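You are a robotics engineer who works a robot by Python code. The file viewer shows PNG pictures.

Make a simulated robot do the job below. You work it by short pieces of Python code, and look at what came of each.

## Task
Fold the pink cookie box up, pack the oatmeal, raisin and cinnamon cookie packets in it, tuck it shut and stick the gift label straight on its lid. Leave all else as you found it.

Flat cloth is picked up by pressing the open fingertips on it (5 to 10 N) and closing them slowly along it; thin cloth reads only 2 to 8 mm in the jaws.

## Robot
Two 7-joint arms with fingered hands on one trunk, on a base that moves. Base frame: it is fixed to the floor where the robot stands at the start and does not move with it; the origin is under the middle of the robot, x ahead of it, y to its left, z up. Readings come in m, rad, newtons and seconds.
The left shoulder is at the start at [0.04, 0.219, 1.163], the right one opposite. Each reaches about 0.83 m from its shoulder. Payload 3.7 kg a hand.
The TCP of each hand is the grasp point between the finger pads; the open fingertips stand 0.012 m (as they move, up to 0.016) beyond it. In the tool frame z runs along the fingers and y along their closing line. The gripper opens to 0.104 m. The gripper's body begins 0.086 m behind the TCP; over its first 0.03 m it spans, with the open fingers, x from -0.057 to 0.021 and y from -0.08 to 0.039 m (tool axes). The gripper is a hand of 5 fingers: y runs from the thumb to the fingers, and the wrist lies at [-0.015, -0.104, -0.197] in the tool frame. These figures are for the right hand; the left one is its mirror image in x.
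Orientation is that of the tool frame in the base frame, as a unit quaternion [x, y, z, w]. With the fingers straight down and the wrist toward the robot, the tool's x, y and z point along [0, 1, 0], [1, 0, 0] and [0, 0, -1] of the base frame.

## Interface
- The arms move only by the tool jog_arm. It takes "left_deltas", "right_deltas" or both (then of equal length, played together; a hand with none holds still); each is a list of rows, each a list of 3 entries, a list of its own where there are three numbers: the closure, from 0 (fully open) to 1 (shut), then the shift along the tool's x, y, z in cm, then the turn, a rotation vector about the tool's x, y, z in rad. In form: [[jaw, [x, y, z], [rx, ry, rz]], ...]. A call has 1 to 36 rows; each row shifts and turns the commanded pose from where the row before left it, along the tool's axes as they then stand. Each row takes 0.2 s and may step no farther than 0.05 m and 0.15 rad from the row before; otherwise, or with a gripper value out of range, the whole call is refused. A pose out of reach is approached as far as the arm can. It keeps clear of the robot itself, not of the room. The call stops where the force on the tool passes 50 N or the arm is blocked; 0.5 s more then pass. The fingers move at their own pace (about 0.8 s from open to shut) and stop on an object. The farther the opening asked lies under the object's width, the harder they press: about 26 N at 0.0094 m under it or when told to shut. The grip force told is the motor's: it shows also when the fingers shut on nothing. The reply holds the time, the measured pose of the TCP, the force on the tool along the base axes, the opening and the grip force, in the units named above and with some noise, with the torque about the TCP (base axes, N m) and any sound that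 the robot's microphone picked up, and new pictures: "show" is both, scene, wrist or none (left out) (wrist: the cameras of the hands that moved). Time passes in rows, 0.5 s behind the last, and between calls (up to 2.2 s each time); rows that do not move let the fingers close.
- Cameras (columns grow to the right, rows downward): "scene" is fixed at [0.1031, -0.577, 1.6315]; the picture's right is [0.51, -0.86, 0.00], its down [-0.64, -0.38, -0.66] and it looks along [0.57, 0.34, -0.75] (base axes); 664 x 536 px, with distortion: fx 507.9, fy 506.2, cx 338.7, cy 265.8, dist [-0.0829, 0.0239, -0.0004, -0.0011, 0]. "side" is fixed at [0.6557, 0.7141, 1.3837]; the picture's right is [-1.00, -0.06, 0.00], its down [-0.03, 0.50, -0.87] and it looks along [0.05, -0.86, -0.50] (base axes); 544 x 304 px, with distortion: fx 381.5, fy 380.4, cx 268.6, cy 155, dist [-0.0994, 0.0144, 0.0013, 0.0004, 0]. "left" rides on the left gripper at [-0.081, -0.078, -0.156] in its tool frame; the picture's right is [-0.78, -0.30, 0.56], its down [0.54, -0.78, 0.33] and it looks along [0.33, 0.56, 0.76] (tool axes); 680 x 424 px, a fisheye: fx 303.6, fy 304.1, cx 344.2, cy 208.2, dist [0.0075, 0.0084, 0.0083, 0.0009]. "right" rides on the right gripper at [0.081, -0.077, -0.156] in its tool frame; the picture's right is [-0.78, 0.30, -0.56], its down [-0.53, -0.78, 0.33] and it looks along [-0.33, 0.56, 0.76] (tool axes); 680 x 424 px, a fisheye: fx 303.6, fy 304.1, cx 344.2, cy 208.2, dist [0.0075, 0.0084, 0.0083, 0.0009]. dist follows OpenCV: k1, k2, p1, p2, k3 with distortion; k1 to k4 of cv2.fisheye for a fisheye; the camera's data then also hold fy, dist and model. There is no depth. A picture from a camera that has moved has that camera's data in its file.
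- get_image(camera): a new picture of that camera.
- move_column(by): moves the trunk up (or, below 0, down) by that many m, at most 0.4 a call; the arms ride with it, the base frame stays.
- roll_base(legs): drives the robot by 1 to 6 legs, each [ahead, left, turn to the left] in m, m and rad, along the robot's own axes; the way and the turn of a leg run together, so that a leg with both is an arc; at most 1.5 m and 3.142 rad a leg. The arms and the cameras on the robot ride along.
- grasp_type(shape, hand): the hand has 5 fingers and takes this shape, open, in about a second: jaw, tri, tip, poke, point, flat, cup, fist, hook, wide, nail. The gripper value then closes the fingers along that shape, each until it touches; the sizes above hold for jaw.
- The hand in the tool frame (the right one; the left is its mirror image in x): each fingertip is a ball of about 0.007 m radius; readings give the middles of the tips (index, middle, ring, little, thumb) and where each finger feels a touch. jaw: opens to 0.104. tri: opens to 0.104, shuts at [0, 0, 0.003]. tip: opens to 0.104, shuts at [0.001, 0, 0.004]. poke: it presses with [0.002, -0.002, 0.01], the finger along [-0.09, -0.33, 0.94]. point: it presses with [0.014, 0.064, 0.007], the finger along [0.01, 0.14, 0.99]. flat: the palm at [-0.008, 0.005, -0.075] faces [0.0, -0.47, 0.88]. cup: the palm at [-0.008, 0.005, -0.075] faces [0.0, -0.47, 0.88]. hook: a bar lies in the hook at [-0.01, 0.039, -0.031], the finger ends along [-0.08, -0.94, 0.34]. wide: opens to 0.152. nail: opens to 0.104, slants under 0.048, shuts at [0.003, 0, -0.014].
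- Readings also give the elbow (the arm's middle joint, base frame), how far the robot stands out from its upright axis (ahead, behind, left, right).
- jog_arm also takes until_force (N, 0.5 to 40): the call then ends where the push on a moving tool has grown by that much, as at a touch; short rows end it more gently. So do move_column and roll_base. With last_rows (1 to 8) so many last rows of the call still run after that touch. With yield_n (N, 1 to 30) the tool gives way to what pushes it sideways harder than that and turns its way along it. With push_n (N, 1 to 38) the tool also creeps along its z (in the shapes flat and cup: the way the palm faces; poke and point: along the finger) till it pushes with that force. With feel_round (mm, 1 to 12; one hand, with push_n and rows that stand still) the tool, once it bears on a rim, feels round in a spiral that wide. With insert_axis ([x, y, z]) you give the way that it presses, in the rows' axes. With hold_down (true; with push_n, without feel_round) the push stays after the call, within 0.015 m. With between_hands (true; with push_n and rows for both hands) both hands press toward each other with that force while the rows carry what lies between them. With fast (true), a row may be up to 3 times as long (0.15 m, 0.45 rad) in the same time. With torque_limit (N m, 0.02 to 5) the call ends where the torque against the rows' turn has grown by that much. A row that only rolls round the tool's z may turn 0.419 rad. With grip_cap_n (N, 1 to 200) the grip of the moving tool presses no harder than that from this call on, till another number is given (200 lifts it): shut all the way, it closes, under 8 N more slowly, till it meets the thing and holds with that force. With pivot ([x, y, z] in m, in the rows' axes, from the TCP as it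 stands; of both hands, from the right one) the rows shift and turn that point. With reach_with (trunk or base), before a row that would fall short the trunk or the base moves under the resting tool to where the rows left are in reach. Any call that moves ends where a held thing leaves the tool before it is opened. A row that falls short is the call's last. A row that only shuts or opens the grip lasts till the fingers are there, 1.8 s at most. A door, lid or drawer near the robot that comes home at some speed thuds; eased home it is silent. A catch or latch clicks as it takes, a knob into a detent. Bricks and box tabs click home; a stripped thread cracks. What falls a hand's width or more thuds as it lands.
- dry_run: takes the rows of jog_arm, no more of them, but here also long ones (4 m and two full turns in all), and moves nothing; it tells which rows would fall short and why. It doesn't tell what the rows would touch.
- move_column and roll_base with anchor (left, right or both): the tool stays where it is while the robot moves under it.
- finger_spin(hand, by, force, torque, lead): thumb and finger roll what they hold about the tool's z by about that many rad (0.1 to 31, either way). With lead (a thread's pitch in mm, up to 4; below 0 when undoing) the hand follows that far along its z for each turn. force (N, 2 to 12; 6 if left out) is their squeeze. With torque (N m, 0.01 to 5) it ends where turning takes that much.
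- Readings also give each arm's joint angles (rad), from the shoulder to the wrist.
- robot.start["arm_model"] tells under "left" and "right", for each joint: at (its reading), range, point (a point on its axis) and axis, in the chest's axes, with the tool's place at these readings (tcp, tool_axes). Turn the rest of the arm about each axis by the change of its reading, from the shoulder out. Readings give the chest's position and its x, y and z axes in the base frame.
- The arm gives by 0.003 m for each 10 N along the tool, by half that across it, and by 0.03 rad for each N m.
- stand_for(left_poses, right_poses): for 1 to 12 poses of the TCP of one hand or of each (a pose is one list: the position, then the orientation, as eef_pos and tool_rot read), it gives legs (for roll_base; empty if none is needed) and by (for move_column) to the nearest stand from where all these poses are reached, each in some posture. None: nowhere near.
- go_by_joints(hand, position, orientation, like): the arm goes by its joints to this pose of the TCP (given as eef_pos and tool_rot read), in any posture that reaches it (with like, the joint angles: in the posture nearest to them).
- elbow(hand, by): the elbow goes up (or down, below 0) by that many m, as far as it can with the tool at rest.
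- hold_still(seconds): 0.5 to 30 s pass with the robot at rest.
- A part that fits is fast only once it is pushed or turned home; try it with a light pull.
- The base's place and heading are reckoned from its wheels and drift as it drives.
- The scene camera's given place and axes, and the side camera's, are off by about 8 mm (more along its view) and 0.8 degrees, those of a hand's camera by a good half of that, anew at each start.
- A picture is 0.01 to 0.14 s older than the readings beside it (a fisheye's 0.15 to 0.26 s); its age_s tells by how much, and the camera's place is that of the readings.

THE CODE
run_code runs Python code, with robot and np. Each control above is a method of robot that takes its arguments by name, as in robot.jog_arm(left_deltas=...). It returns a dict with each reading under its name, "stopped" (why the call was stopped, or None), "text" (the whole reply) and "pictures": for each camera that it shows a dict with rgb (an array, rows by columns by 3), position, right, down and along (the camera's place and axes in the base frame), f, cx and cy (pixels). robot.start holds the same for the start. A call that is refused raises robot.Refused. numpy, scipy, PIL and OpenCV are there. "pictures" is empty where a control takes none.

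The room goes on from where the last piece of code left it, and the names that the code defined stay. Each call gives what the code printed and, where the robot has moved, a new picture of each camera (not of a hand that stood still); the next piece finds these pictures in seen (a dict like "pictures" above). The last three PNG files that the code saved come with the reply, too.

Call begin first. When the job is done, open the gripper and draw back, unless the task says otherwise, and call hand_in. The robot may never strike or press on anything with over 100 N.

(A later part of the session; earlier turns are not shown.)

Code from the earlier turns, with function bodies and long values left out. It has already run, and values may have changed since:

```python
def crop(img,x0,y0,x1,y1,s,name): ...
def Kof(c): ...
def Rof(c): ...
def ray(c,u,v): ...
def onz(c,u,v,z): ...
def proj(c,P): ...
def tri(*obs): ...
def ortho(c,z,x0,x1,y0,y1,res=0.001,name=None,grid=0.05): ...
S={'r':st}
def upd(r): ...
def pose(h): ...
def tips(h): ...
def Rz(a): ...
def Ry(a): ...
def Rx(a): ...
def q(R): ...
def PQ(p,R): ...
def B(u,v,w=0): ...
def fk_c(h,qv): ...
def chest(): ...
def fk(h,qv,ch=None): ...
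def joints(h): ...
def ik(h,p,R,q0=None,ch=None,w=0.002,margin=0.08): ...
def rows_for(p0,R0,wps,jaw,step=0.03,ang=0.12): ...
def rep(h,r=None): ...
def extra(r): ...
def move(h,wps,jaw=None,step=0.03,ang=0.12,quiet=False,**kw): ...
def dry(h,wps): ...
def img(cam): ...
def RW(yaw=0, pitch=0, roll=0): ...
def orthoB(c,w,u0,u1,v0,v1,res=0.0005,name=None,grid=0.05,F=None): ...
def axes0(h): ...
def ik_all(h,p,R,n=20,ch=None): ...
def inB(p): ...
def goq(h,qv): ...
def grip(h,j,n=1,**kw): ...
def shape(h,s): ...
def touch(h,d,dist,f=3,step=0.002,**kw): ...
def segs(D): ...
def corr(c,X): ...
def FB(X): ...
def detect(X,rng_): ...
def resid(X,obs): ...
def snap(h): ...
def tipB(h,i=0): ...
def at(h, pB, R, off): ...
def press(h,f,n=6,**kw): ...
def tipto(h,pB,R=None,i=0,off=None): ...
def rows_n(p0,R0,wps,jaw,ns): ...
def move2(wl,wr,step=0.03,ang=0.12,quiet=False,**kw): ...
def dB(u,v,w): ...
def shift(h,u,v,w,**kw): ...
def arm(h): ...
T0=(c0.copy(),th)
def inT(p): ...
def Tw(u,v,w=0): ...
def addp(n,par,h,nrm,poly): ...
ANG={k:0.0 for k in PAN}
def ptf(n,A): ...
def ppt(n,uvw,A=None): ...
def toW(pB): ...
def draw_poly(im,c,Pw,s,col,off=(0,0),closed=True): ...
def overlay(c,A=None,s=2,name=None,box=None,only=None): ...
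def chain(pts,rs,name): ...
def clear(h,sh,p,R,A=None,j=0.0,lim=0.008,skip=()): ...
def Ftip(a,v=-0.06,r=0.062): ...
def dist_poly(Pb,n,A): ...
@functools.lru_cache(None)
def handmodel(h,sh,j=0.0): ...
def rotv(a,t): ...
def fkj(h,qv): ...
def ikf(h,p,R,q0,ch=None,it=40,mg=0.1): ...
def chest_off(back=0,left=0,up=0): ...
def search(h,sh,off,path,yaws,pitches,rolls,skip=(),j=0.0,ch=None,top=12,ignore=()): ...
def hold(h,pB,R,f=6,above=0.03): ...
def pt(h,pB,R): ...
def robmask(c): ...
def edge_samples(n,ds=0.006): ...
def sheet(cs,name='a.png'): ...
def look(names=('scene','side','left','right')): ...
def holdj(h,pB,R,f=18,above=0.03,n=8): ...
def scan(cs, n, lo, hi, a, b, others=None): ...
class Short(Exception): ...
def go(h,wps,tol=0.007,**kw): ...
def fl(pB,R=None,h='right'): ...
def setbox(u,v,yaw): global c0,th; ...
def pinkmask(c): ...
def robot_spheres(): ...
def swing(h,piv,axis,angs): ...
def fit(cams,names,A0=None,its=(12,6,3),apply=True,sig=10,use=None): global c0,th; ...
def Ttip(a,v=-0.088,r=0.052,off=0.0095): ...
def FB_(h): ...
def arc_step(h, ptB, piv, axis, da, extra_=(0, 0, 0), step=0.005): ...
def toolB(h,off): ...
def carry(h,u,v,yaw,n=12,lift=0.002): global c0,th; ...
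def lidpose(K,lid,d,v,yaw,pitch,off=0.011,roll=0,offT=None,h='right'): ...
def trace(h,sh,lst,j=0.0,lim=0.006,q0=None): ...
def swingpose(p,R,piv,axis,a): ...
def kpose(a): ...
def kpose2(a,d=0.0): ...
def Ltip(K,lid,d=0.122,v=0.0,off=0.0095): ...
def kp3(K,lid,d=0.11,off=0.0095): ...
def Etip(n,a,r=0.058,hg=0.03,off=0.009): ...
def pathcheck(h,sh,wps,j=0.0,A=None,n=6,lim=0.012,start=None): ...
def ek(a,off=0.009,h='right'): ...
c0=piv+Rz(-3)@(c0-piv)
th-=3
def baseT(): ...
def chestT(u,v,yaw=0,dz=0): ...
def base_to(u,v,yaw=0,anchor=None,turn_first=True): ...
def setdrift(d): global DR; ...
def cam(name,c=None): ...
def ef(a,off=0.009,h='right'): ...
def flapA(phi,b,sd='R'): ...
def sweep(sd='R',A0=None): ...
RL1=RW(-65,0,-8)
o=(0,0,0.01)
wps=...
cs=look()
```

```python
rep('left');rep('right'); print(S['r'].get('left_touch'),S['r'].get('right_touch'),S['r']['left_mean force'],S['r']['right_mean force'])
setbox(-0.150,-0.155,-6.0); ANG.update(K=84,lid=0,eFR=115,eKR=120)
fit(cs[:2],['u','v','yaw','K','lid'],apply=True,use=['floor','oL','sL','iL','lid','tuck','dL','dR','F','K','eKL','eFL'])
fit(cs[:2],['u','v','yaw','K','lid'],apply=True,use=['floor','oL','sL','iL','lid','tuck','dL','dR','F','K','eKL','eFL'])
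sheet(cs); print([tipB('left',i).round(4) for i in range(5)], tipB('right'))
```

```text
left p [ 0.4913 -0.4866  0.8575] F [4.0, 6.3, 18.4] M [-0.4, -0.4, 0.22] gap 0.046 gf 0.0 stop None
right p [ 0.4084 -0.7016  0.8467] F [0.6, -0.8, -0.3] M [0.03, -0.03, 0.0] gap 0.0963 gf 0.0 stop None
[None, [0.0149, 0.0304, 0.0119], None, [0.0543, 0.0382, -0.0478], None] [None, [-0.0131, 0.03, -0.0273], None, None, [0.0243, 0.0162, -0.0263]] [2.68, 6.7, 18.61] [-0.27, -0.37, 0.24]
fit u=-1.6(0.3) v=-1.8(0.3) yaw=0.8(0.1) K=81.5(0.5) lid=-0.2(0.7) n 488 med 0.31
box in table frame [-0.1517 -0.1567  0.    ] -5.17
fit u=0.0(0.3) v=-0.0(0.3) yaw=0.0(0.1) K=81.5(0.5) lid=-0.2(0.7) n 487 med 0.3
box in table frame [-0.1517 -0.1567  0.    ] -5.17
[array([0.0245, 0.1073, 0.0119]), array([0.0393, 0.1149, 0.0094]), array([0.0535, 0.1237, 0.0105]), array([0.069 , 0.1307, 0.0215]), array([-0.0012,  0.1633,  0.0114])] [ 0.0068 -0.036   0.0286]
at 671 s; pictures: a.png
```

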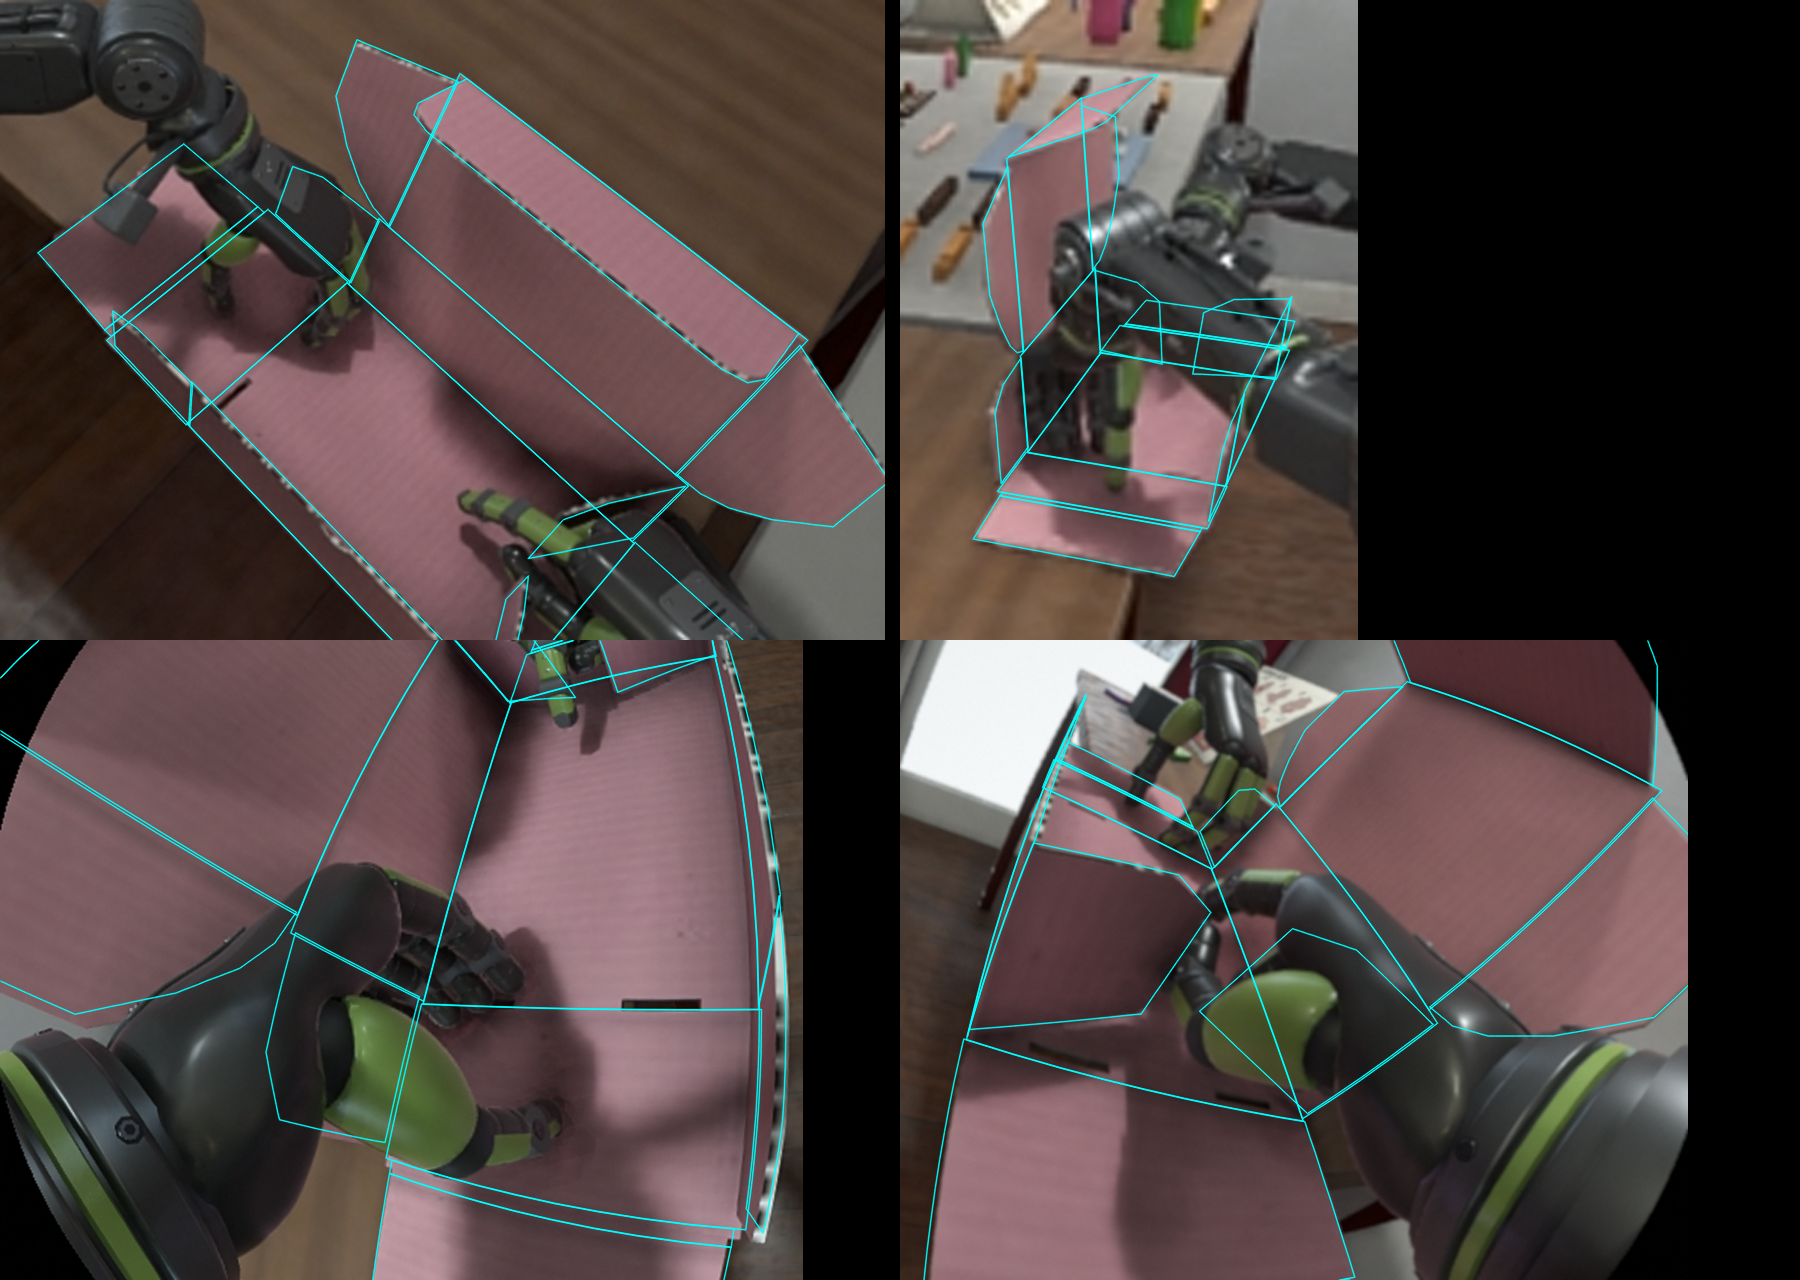

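```python
p,R=pose('right')
go('right',[(p+dB(-0.004,-0.06,0.002),None),(p+dB(-0.006,-0.135,0.004),None)],step=0.008); print(FB_('right'),tipB('right'))
ANG.update(eFR=88,eKR=100)
cs=look(); fit(cs[:2],['u','v','yaw','K','lid'],apply=True,use=['floor','oL','sL','iL','lid','tuck','dL','dR','F','K','eKL','eFL'])
scan(cs,'F',70,98,(-.153,-.11),(-.153,.11)); scan(cs,'eKR',70,125,(0.153,-0.117),(0.149,-0.166)); scan(cs,'eFR',70,125,(-0.151,-0.117),(-0.148,-0.166))
sheet(cs); rep('left')
```

```text
[-0.181   0.0966  0.17  ] [ 0.0001 -0.1678  0.0346]
fit u=-4.6(0.3) v=-1.7(0.3) yaw=-1.9(0.1) K=80.9(0.5) lid=-0.7(0.7) n 485 med 0.3
box in table frame [-0.1565 -0.158   0.    ] -7.08
scan F [('scene', 85.0, 8.9, 0.0), ('side', 70.0, 0.0, 0.0), ('left', 86.5, 16.0, 0.8), ('right', 70.0, 40.0, 32.9)]
scan eKR [('scene', 83.0, 11.3, 1.0), ('side', 70.0, 0.0, 0.0), ('left', 70.0, 0.0, 0.0), ('right', 82.0, 0.1, 0.0)]
scan eFR [('scene', 70.0, 0.0, 0.0), ('side', 70.0, 0.0, 0.0), ('left', 70.0, 0.0, 0.0), ('right', 124.5, 0.2, 0.0)]
left p [ 0.4898 -0.4875  0.857 ] F [3.2, 1.2, 16.2] M [-0.4, -0.36, 0.1] gap 0.0464 gf 0.0 stop None
at 677 s; pictures: scene, right, side, a.png
```

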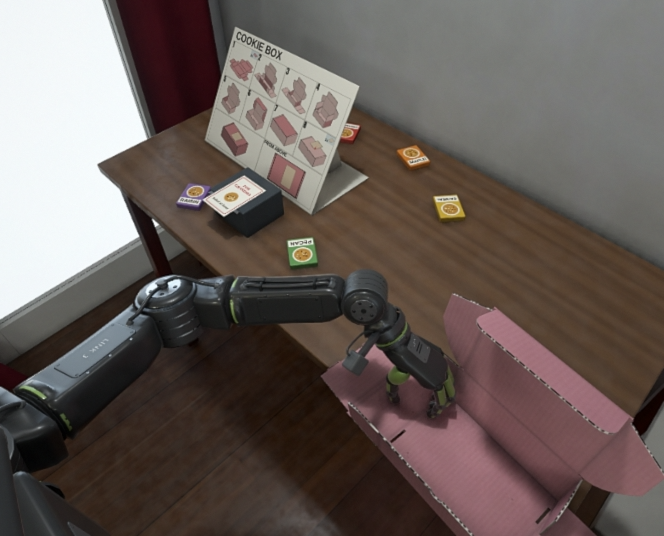

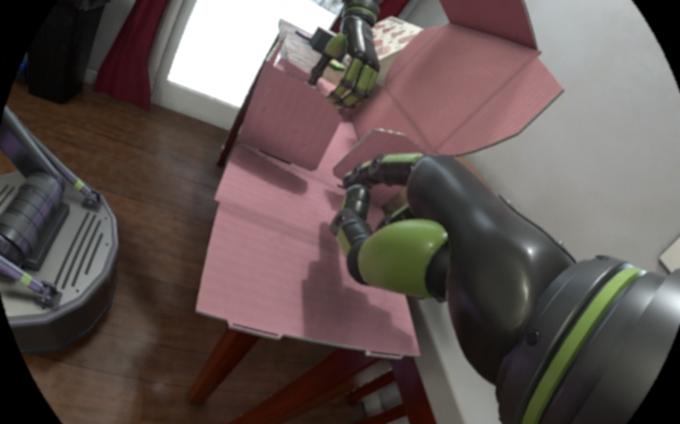

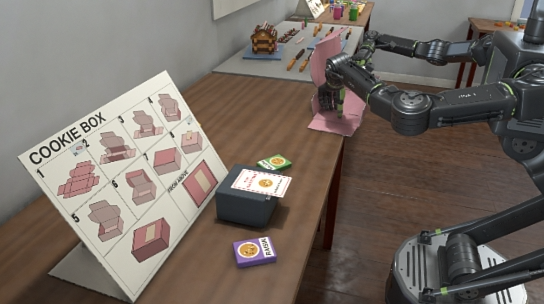

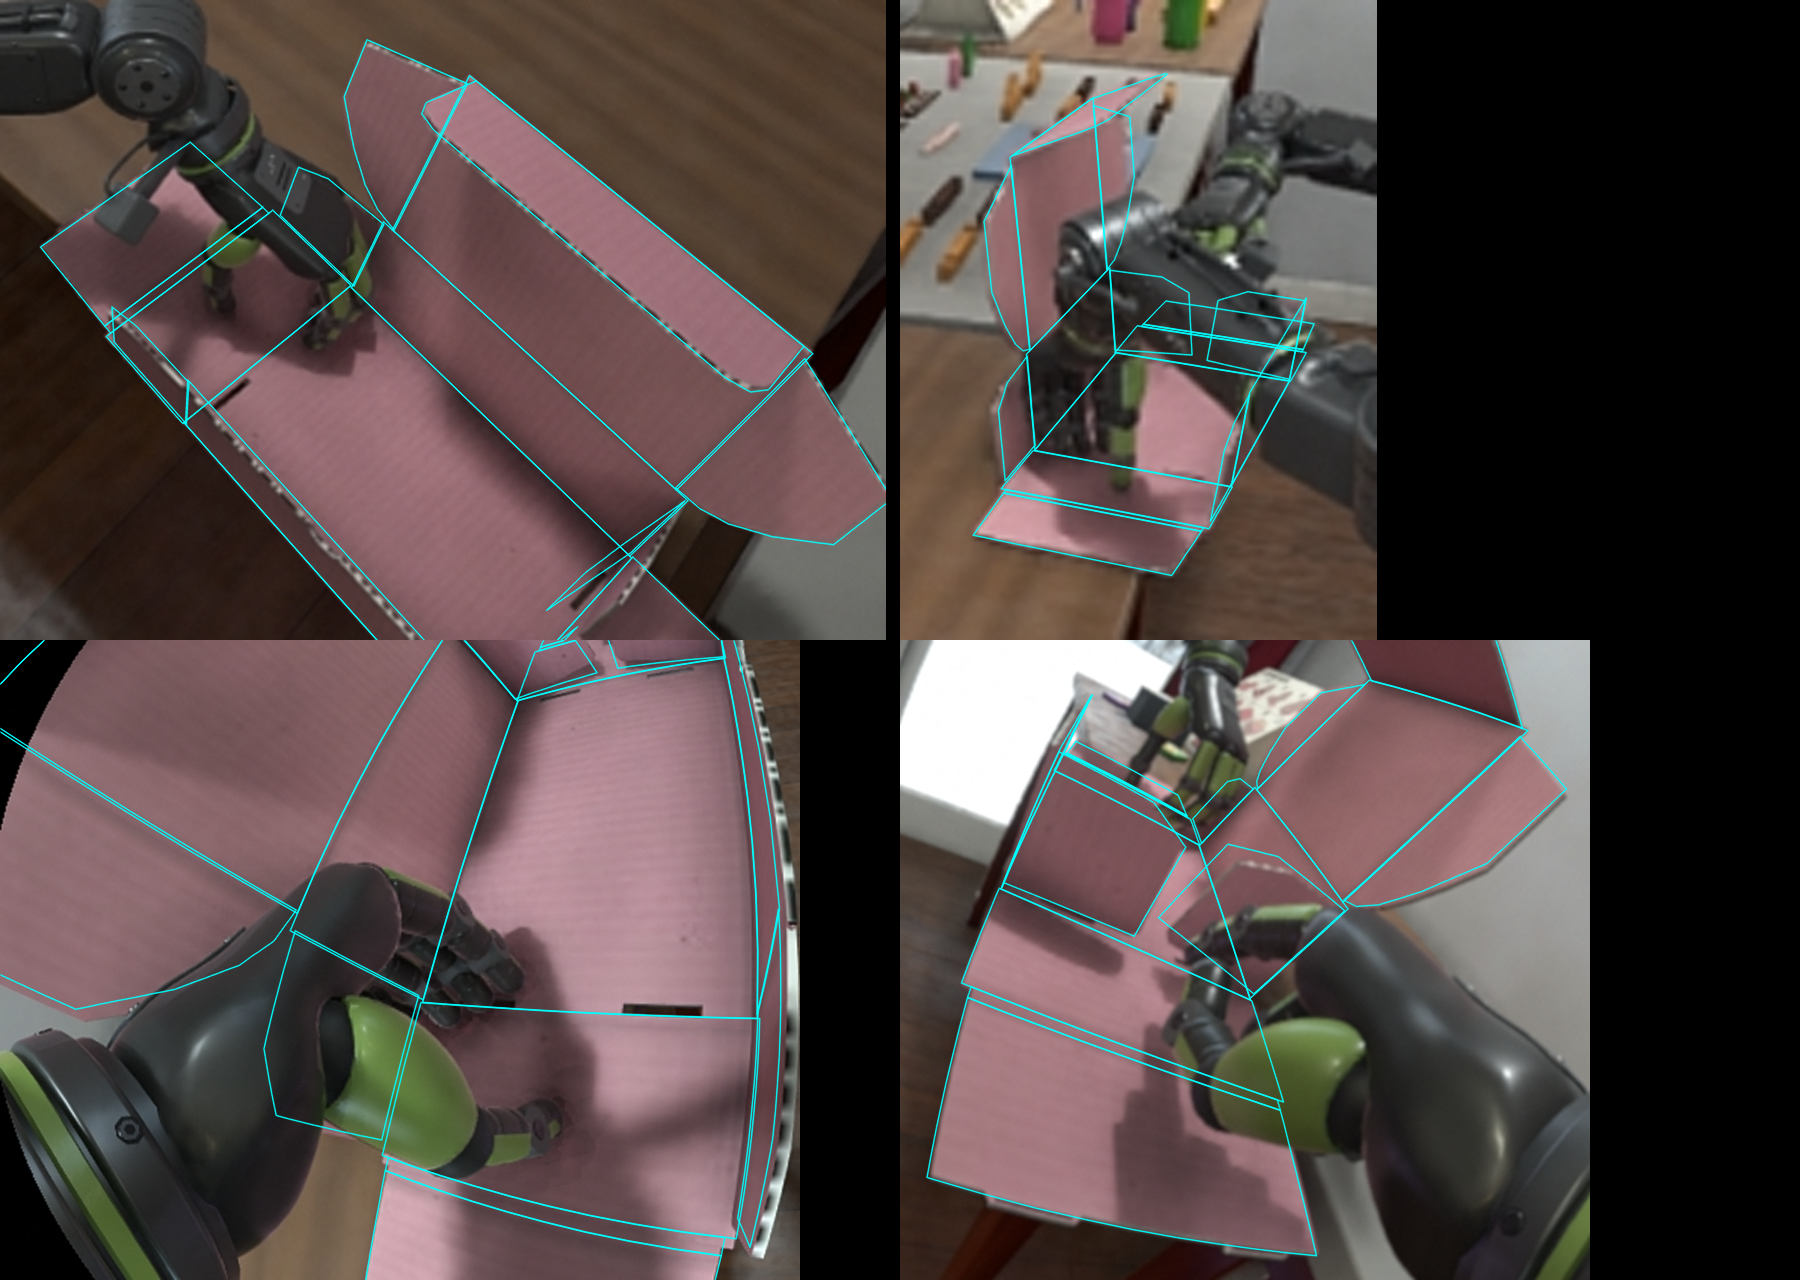

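```python
ANG.update(F=85.5,eKR=83,eFR=87)
print(tipB('left',1))
p,R=pose('left'); t0=tips('left')[1]
d=Rz(T0[1])@np.array([0.015,0.078,0])
go('left',[(p+d,None)],step=0.005,tol=0.012); rep('left'); print(S['r'].get('left_touch'))
c0=c0+(tips('left')[1]-t0)*[1,1,0]
cs=look()
U=['floor','oL','sL','iL','lid','tuck','dL','dR','F','K','eKL','eFL','oR','iR']
fit(cs[:2],['u','v','yaw','K','lid'],apply=True,use=U); fit(cs[:2],['u','v','yaw','K','lid'],apply=True,use=U); sheet(cs); print(tipB('left',1))
```

```text
[0.0388 0.1165 0.0088]
left p [ 0.5192 -0.4195  0.8551] F [-3.3, -3.9, 13.9] M [-0.41, -0.23, -0.12] gap 0.0463 gf 0.1 stop None
[None, [0.015, 0.0279, 0.0116], None, None, None]
fit u=-9.4(0.2) v=-1.0(0.3) yaw=-3.5(0.1) K=79.9(0.5) lid=-1.2(0.8) n 527 med 0.31
box in table frame [-0.1536 -0.0834  0.    ] -10.56
fit u=-0.0(0.2) v=-0.0(0.3) yaw=-0.0(0.1) K=79.8(0.5) lid=-1.2(0.8) n 527 med 0.31
box in table frame [-0.1536 -0.0834  0.    ] -10.56
[0.041  0.12   0.0063]
at 681 s; pictures: scene, left, side, a.png
```

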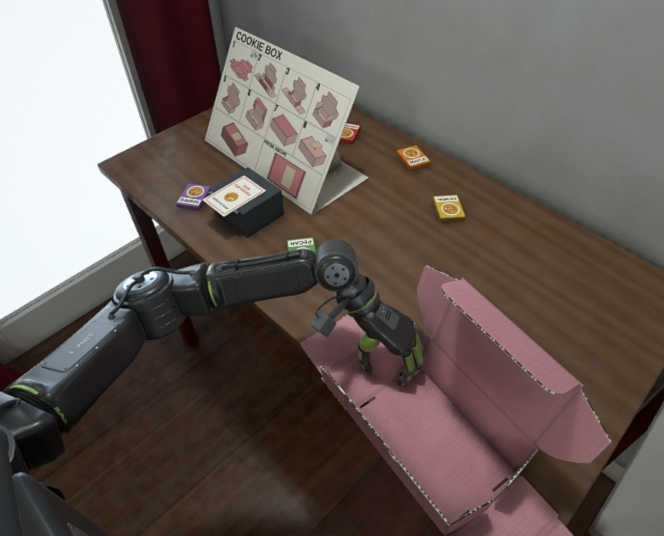

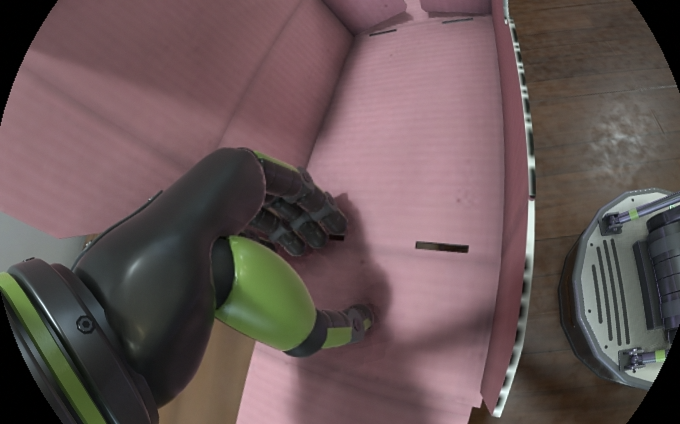

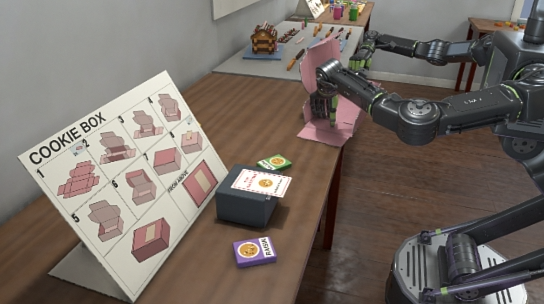

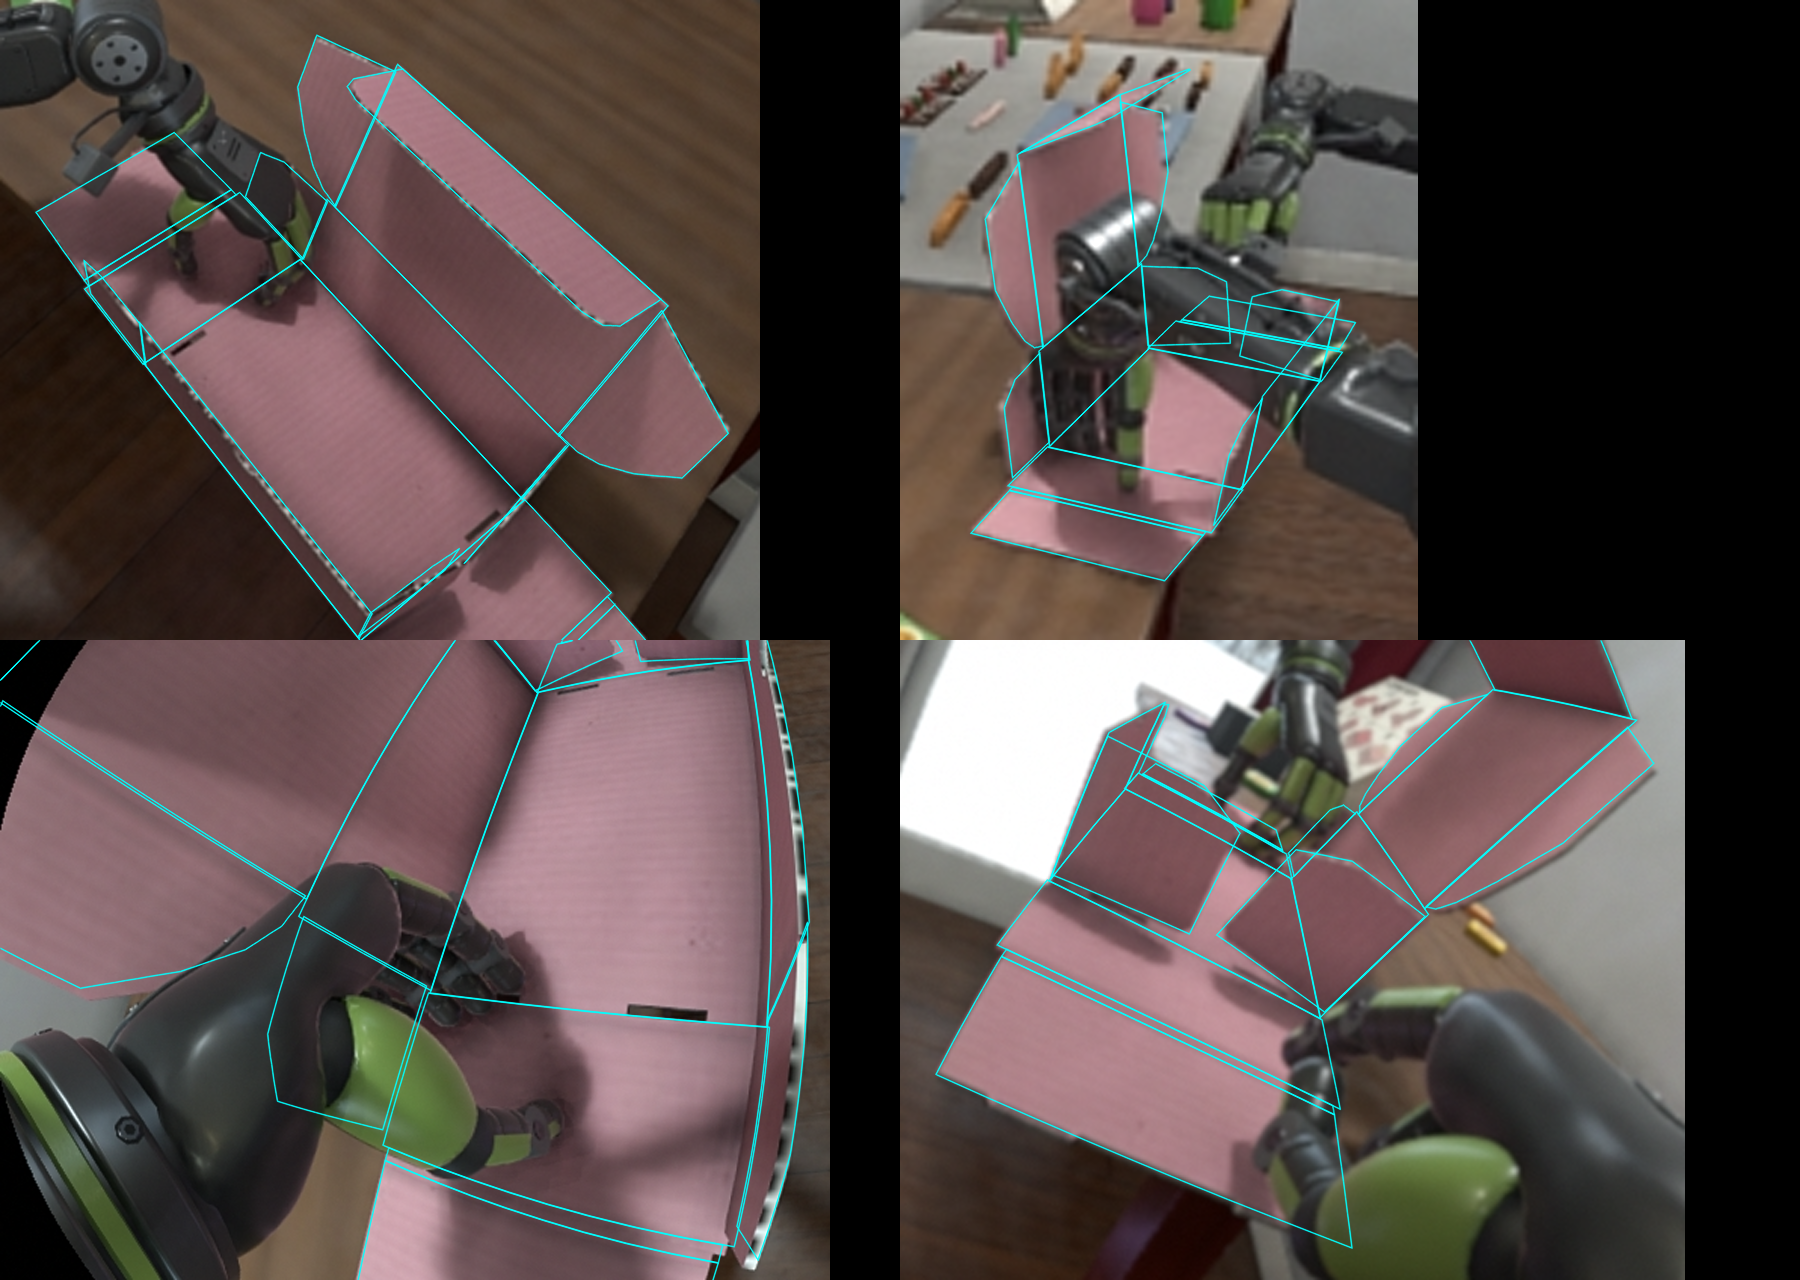

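```python
print(tipB('right'))
Rq=RW(66,22,-5)
t=tipB('right')
wps=[pt('right',(t[0],t[1],0.05),RW(75,22,5)),pt('right',(-0.11,-0.2,0.045),Rq),pt('right',(-0.102,-0.10,0.016),Rq)]
pathcheck('right','point',wps)
piv=tipB('left',1); pB=np.array([-0.0865,-0.10,0.014])
arc=[pt('right',piv*[1,1,0]+Rz(a)@(pB-piv*[1,1,0]),Rq) for a in (0,3,6,9,10.5)]
r=dry('right',wps+arc)
if 'would fall short' not in r['text']:
    go('right',wps,step=0.02,ang=0.1)
    go('right',arc,step=0.004); print(FB_('right'))
    shift('right',-0.02,-0.005,0.005,quiet=True)
    pw=B(piv[0],piv[1]); c0=pw+Rz(10)@(c0-pw); th+=10; ANG['K']=84
    cs=look(); fit(cs[:2],['u','v','yaw','K','lid'],apply=True,use=U); fit(cs[:2],['u','v','yaw','K','lid'],apply=True,use=U); sheet(cs); print(tipB('left',1))
```

```text
[ 0.0309 -0.239   0.0345]
 seg 0 {} ik 0.0002 [ 0.85  1.08 -0.6   1.15  2.15 -1.44 -1.23]
 seg 1 {} ik 0.0003 [ 0.68  1.84 -1.07  2.14  2.76 -0.48 -1.55]
 seg 2 {} ik 0.0003 [ 0.28  1.51 -0.61  2.26  1.69 -0.35 -0.53]
every row is in reach
right fingertips at the last pose, as now bent (base frame): [[0.359, -0.63, 0.861], [0.305, -0.701, 0.89], [0.311, -0.716, 0.895], [0.318, -0.726, 0.9], [0.325, -0.651, 0.874]]
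[-0.4658 -0.2319  0.36  ]
fit u=-0.1(0.2) v=2.1(0.3) yaw=-1.0(0.1) K=78.3(0.5) lid=-1.0(0.8) n 551 med 0.37
box in table frame [-0.1335 -0.0905  0.    ] -1.59
fit u=-0.0(0.2) v=0.0(0.3) yaw=0.0(0.1) K=78.3(0.5) lid=-0.9(0.8) n 553 med 0.37
box in table frame [-0.1335 -0.0905  0.    ] -1.59
[0.0409 0.1191 0.0075]
at 690 s; pictures: scene, right, side, a.png
```

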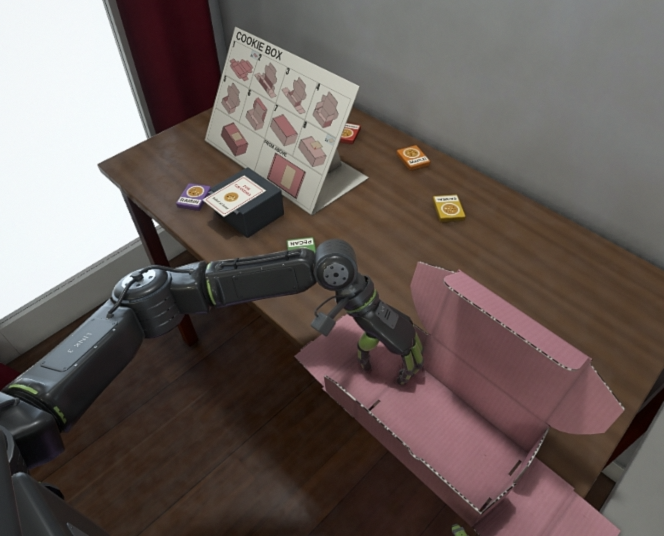

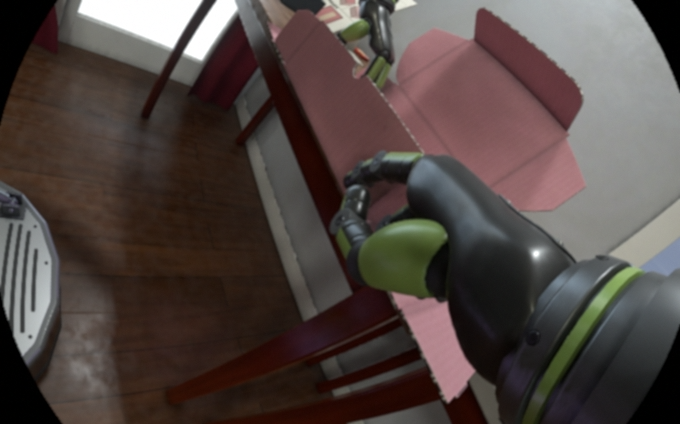

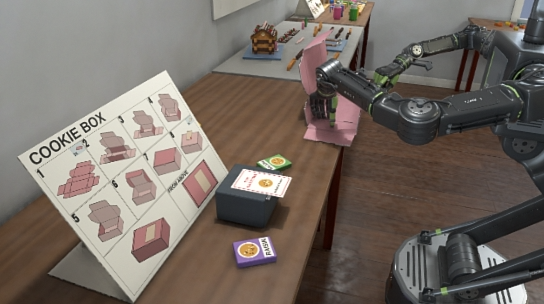

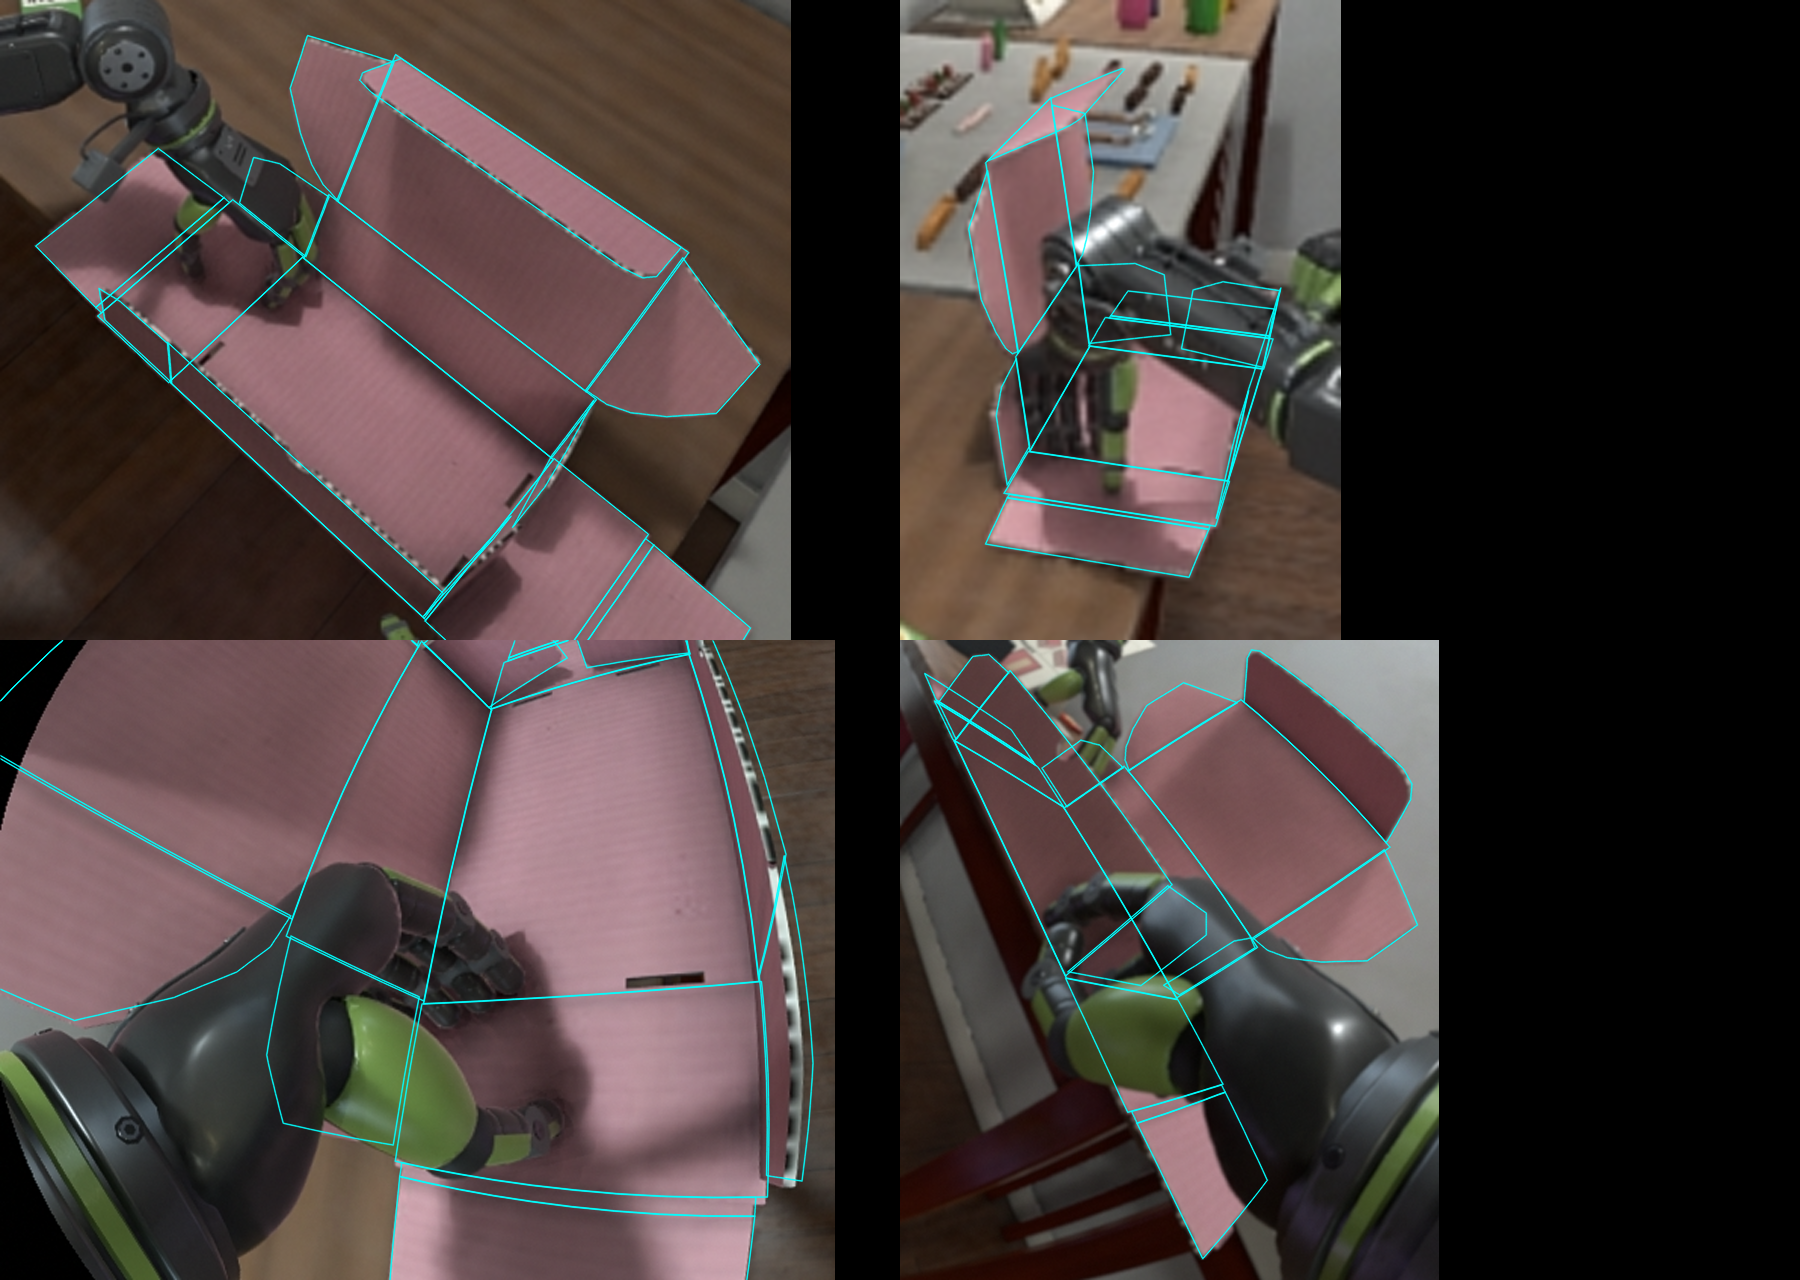

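```python
def release(h,up=0.022):
    shift(h,0,0,up,quiet=True,step=0.006)
    F=FB_(h); print('released',h,F.round(2),inB(pose(h)[0]).round(4))
    if np.linalg.norm(F)>1.5: raise Short('still loaded')
p,R=pose('left'); t=tips('left')[1]
R2=RW(-65+1.6,0,0); Q=R2@R.T
go('left',[(t+Q@(p-t),R2)],ang=0.03,tol=0.01); rep('left'); print(S['r'].get('left_touch'))
release('left',0.02)
ANG['K']=86
cs=look(); fit(cs[:2],['u','v','yaw','K','lid'],apply=True,use=U); sheet(cs)
print([tipB('left',i).round(4) for i in range(5)])
```

```text
left p [ 0.5186 -0.4182  0.8546] F [0.3, -1.3, 15.4] M [-0.37, -0.01, -0.03] gap 0.0469 gf 0.0 stop None
[[-0.0101, 0.0319, 0.0122], [0.0094, 0.0297, 0.0118], None, None, [-0.003, -0.0353, 0.0114]]
released left [-0.17 -0.34  0.25] [0.0189 0.1446 0.0189]
fit u=0.2(0.2) v=-0.2(0.3) yaw=0.0(0.1) K=79.4(0.5) lid=-1.1(0.7) n 579 med 0.45
box in table frame [-0.1334 -0.0907  0.    ] -1.54
[array([0.0243, 0.1171, 0.0172]), array([0.0405, 0.1241, 0.017 ]), array([0.0558, 0.1311, 0.0206]), array([0.0696, 0.1365, 0.0322]), array([0.0021, 0.1755, 0.0194])]
at 695 s; pictures: scene, left, side, a.png
```

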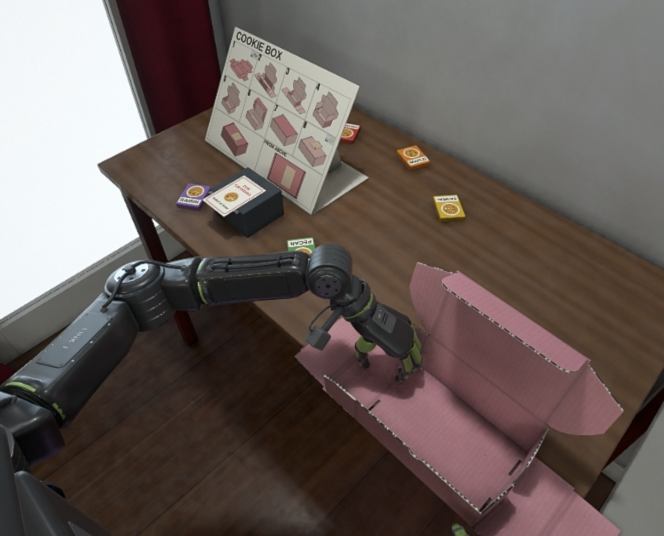

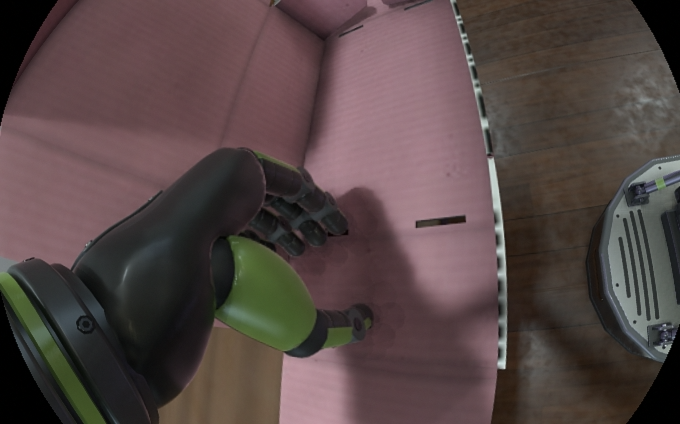

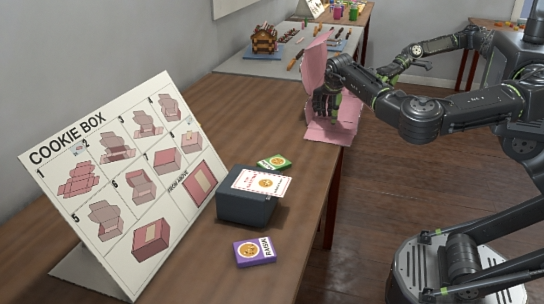

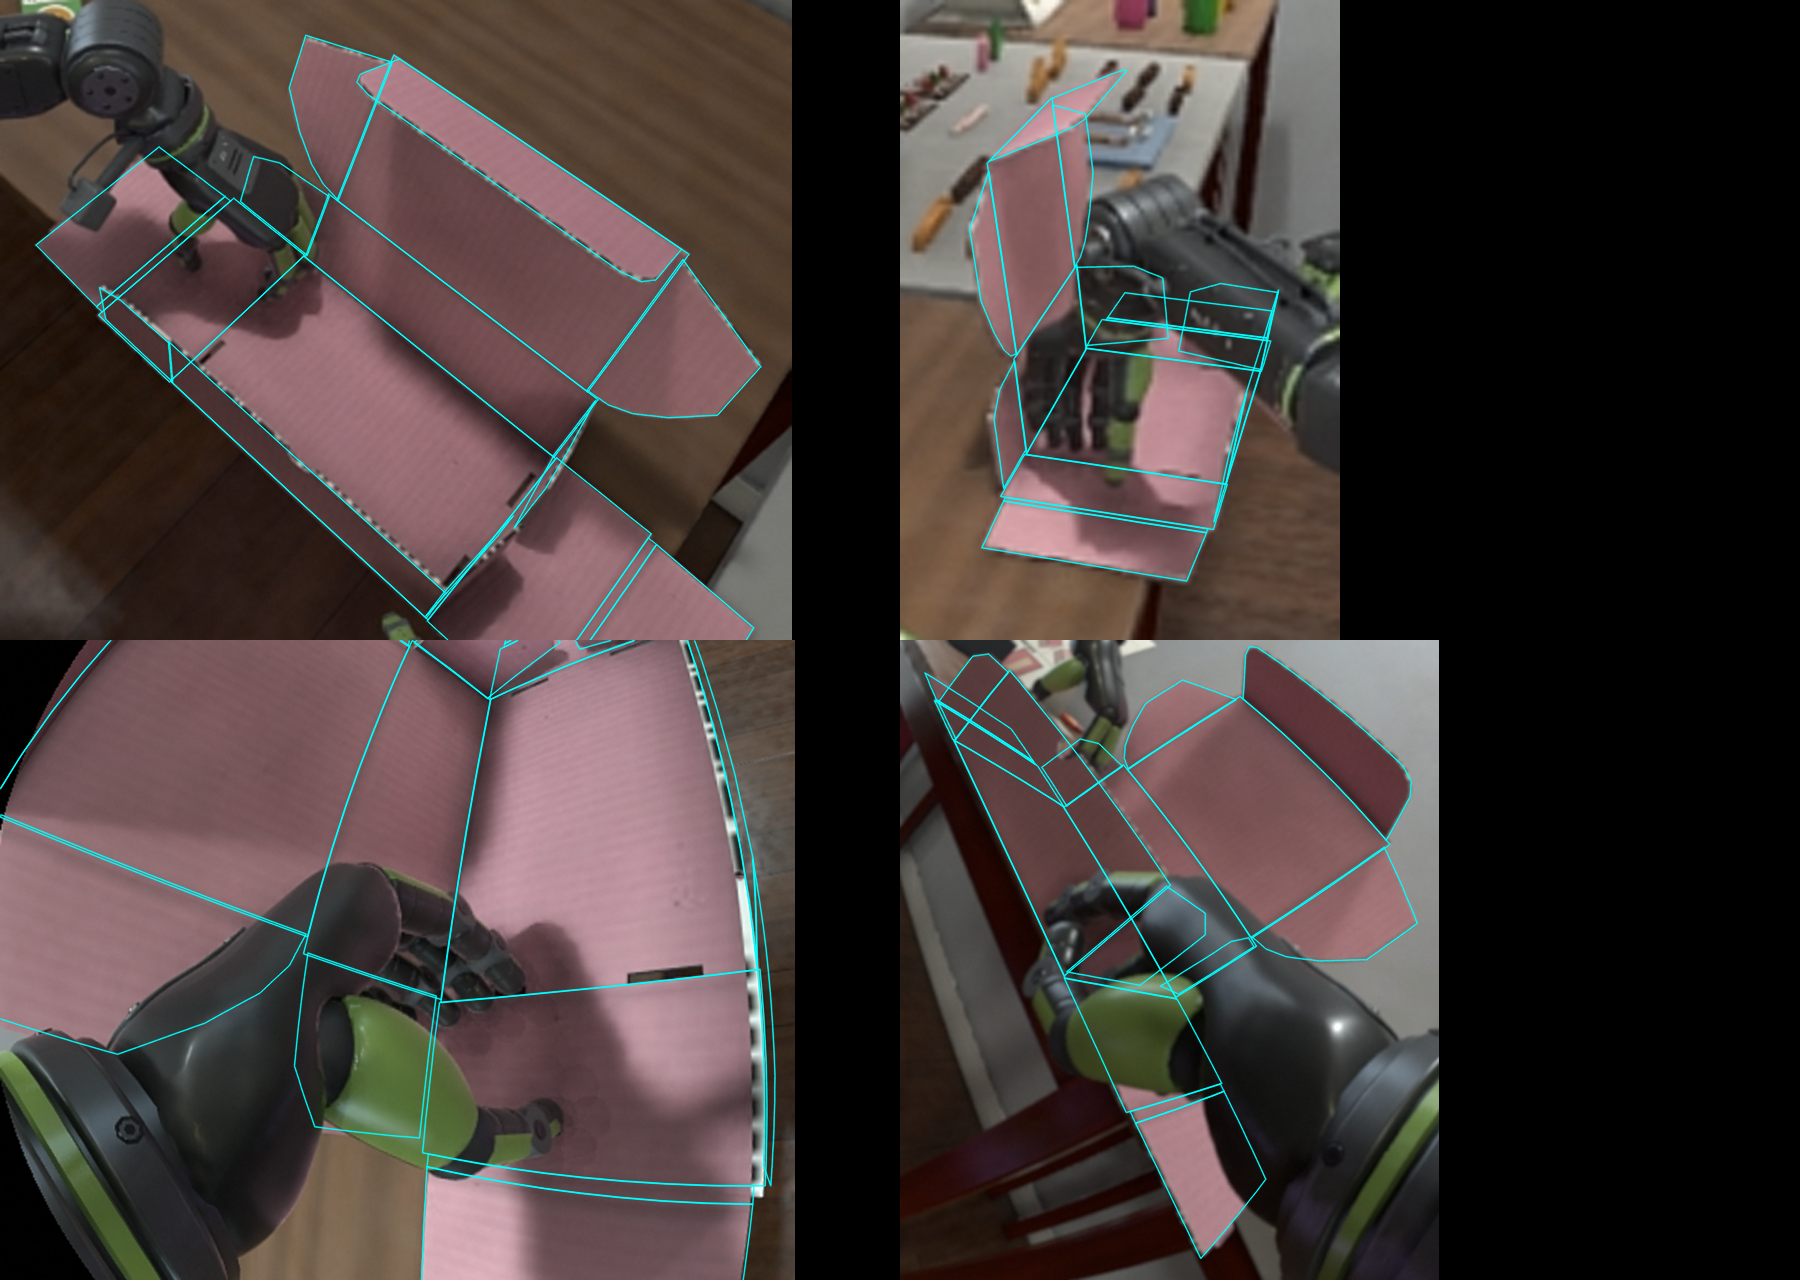

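```python
RL2=RW(-62,0,-1); o=(0,0,0.01)
wps=[(at('left',(0.002,0.14,0.012),RL2,o),RL2),(at('left',(0.002,0.055,0.012),RL2,o),RL2)]
pathcheck('left','jaw',wps,j=0.55,lim=0.012)
go('left',wps,step=0.012); print(FB_('left'))
wps=[pt('right',(-0.11,-0.2,0.04),RW(68,22,0)),pt('right',(-0.07,-0.30,0.05),RW(72,25,10))]
pathcheck('right','point',wps)
go('right',wps,step=0.02,ang=0.1)
base_to(-0.60,-0.09,0,anchor='both'); arm('left'); arm('right')
cs=look(); fit(cs[:2],['u','v','yaw','K','lid'],apply=True,use=U); fit(cs[3:],['u','v'],apply=False); fit(cs[2:3],['u','v'],apply=False); sheet(cs)
```

```text
seg 0 {'floor': ('i2', 11), 'oL': ('m2', 11)} ik 0.0001 [ 1.35  0.53 -1.27  1.45  1.53 -1.1  -0.25]
 seg 1 {'floor': ('m2', 12)} ik 0.0003 [ 1.38  0.32 -1.32  1.35  1.44 -1.08 -0.12]
[-0.1693  0.0886  0.08  ]
 seg 0 {} ik 0.0003 [ 0.33  1.45 -0.42  1.67  2.43 -1.06 -1.32]
 seg 1 {} ik 0.0003 [ 0.97  1.02 -0.56  0.76  2.12 -1.85 -1.44]
base [-0.599 -0.087 -0.101] None
left q [ 1.337  0.675 -1.285  1.829  1.429 -1.105  0.012] elbowB [-0.188  0.402  0.168] wristB [-0.037  0.155  0.218]
right q [ 0.365  1.417 -0.426  1.55   2.519 -1.342 -1.34 ] elbowB [-0.38  -0.537  0.176] wristB [-0.087 -0.537  0.156]
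fit u=0.4(0.2) v=0.1(0.3) yaw=-0.1(0.1) K=79.4(0.5) lid=-1.0(0.7) n 585 med 0.41
box in table frame [-0.133  -0.0906  0.    ] -1.65
fit u=-0.7(0.4) v=1.9(1.1) n 325 med 0.24
fit u=-1.6(0.2) v=7.0(1.1) n 136 med 0.28
at 705 s; pictures: scene, right, left, side, a.png
```

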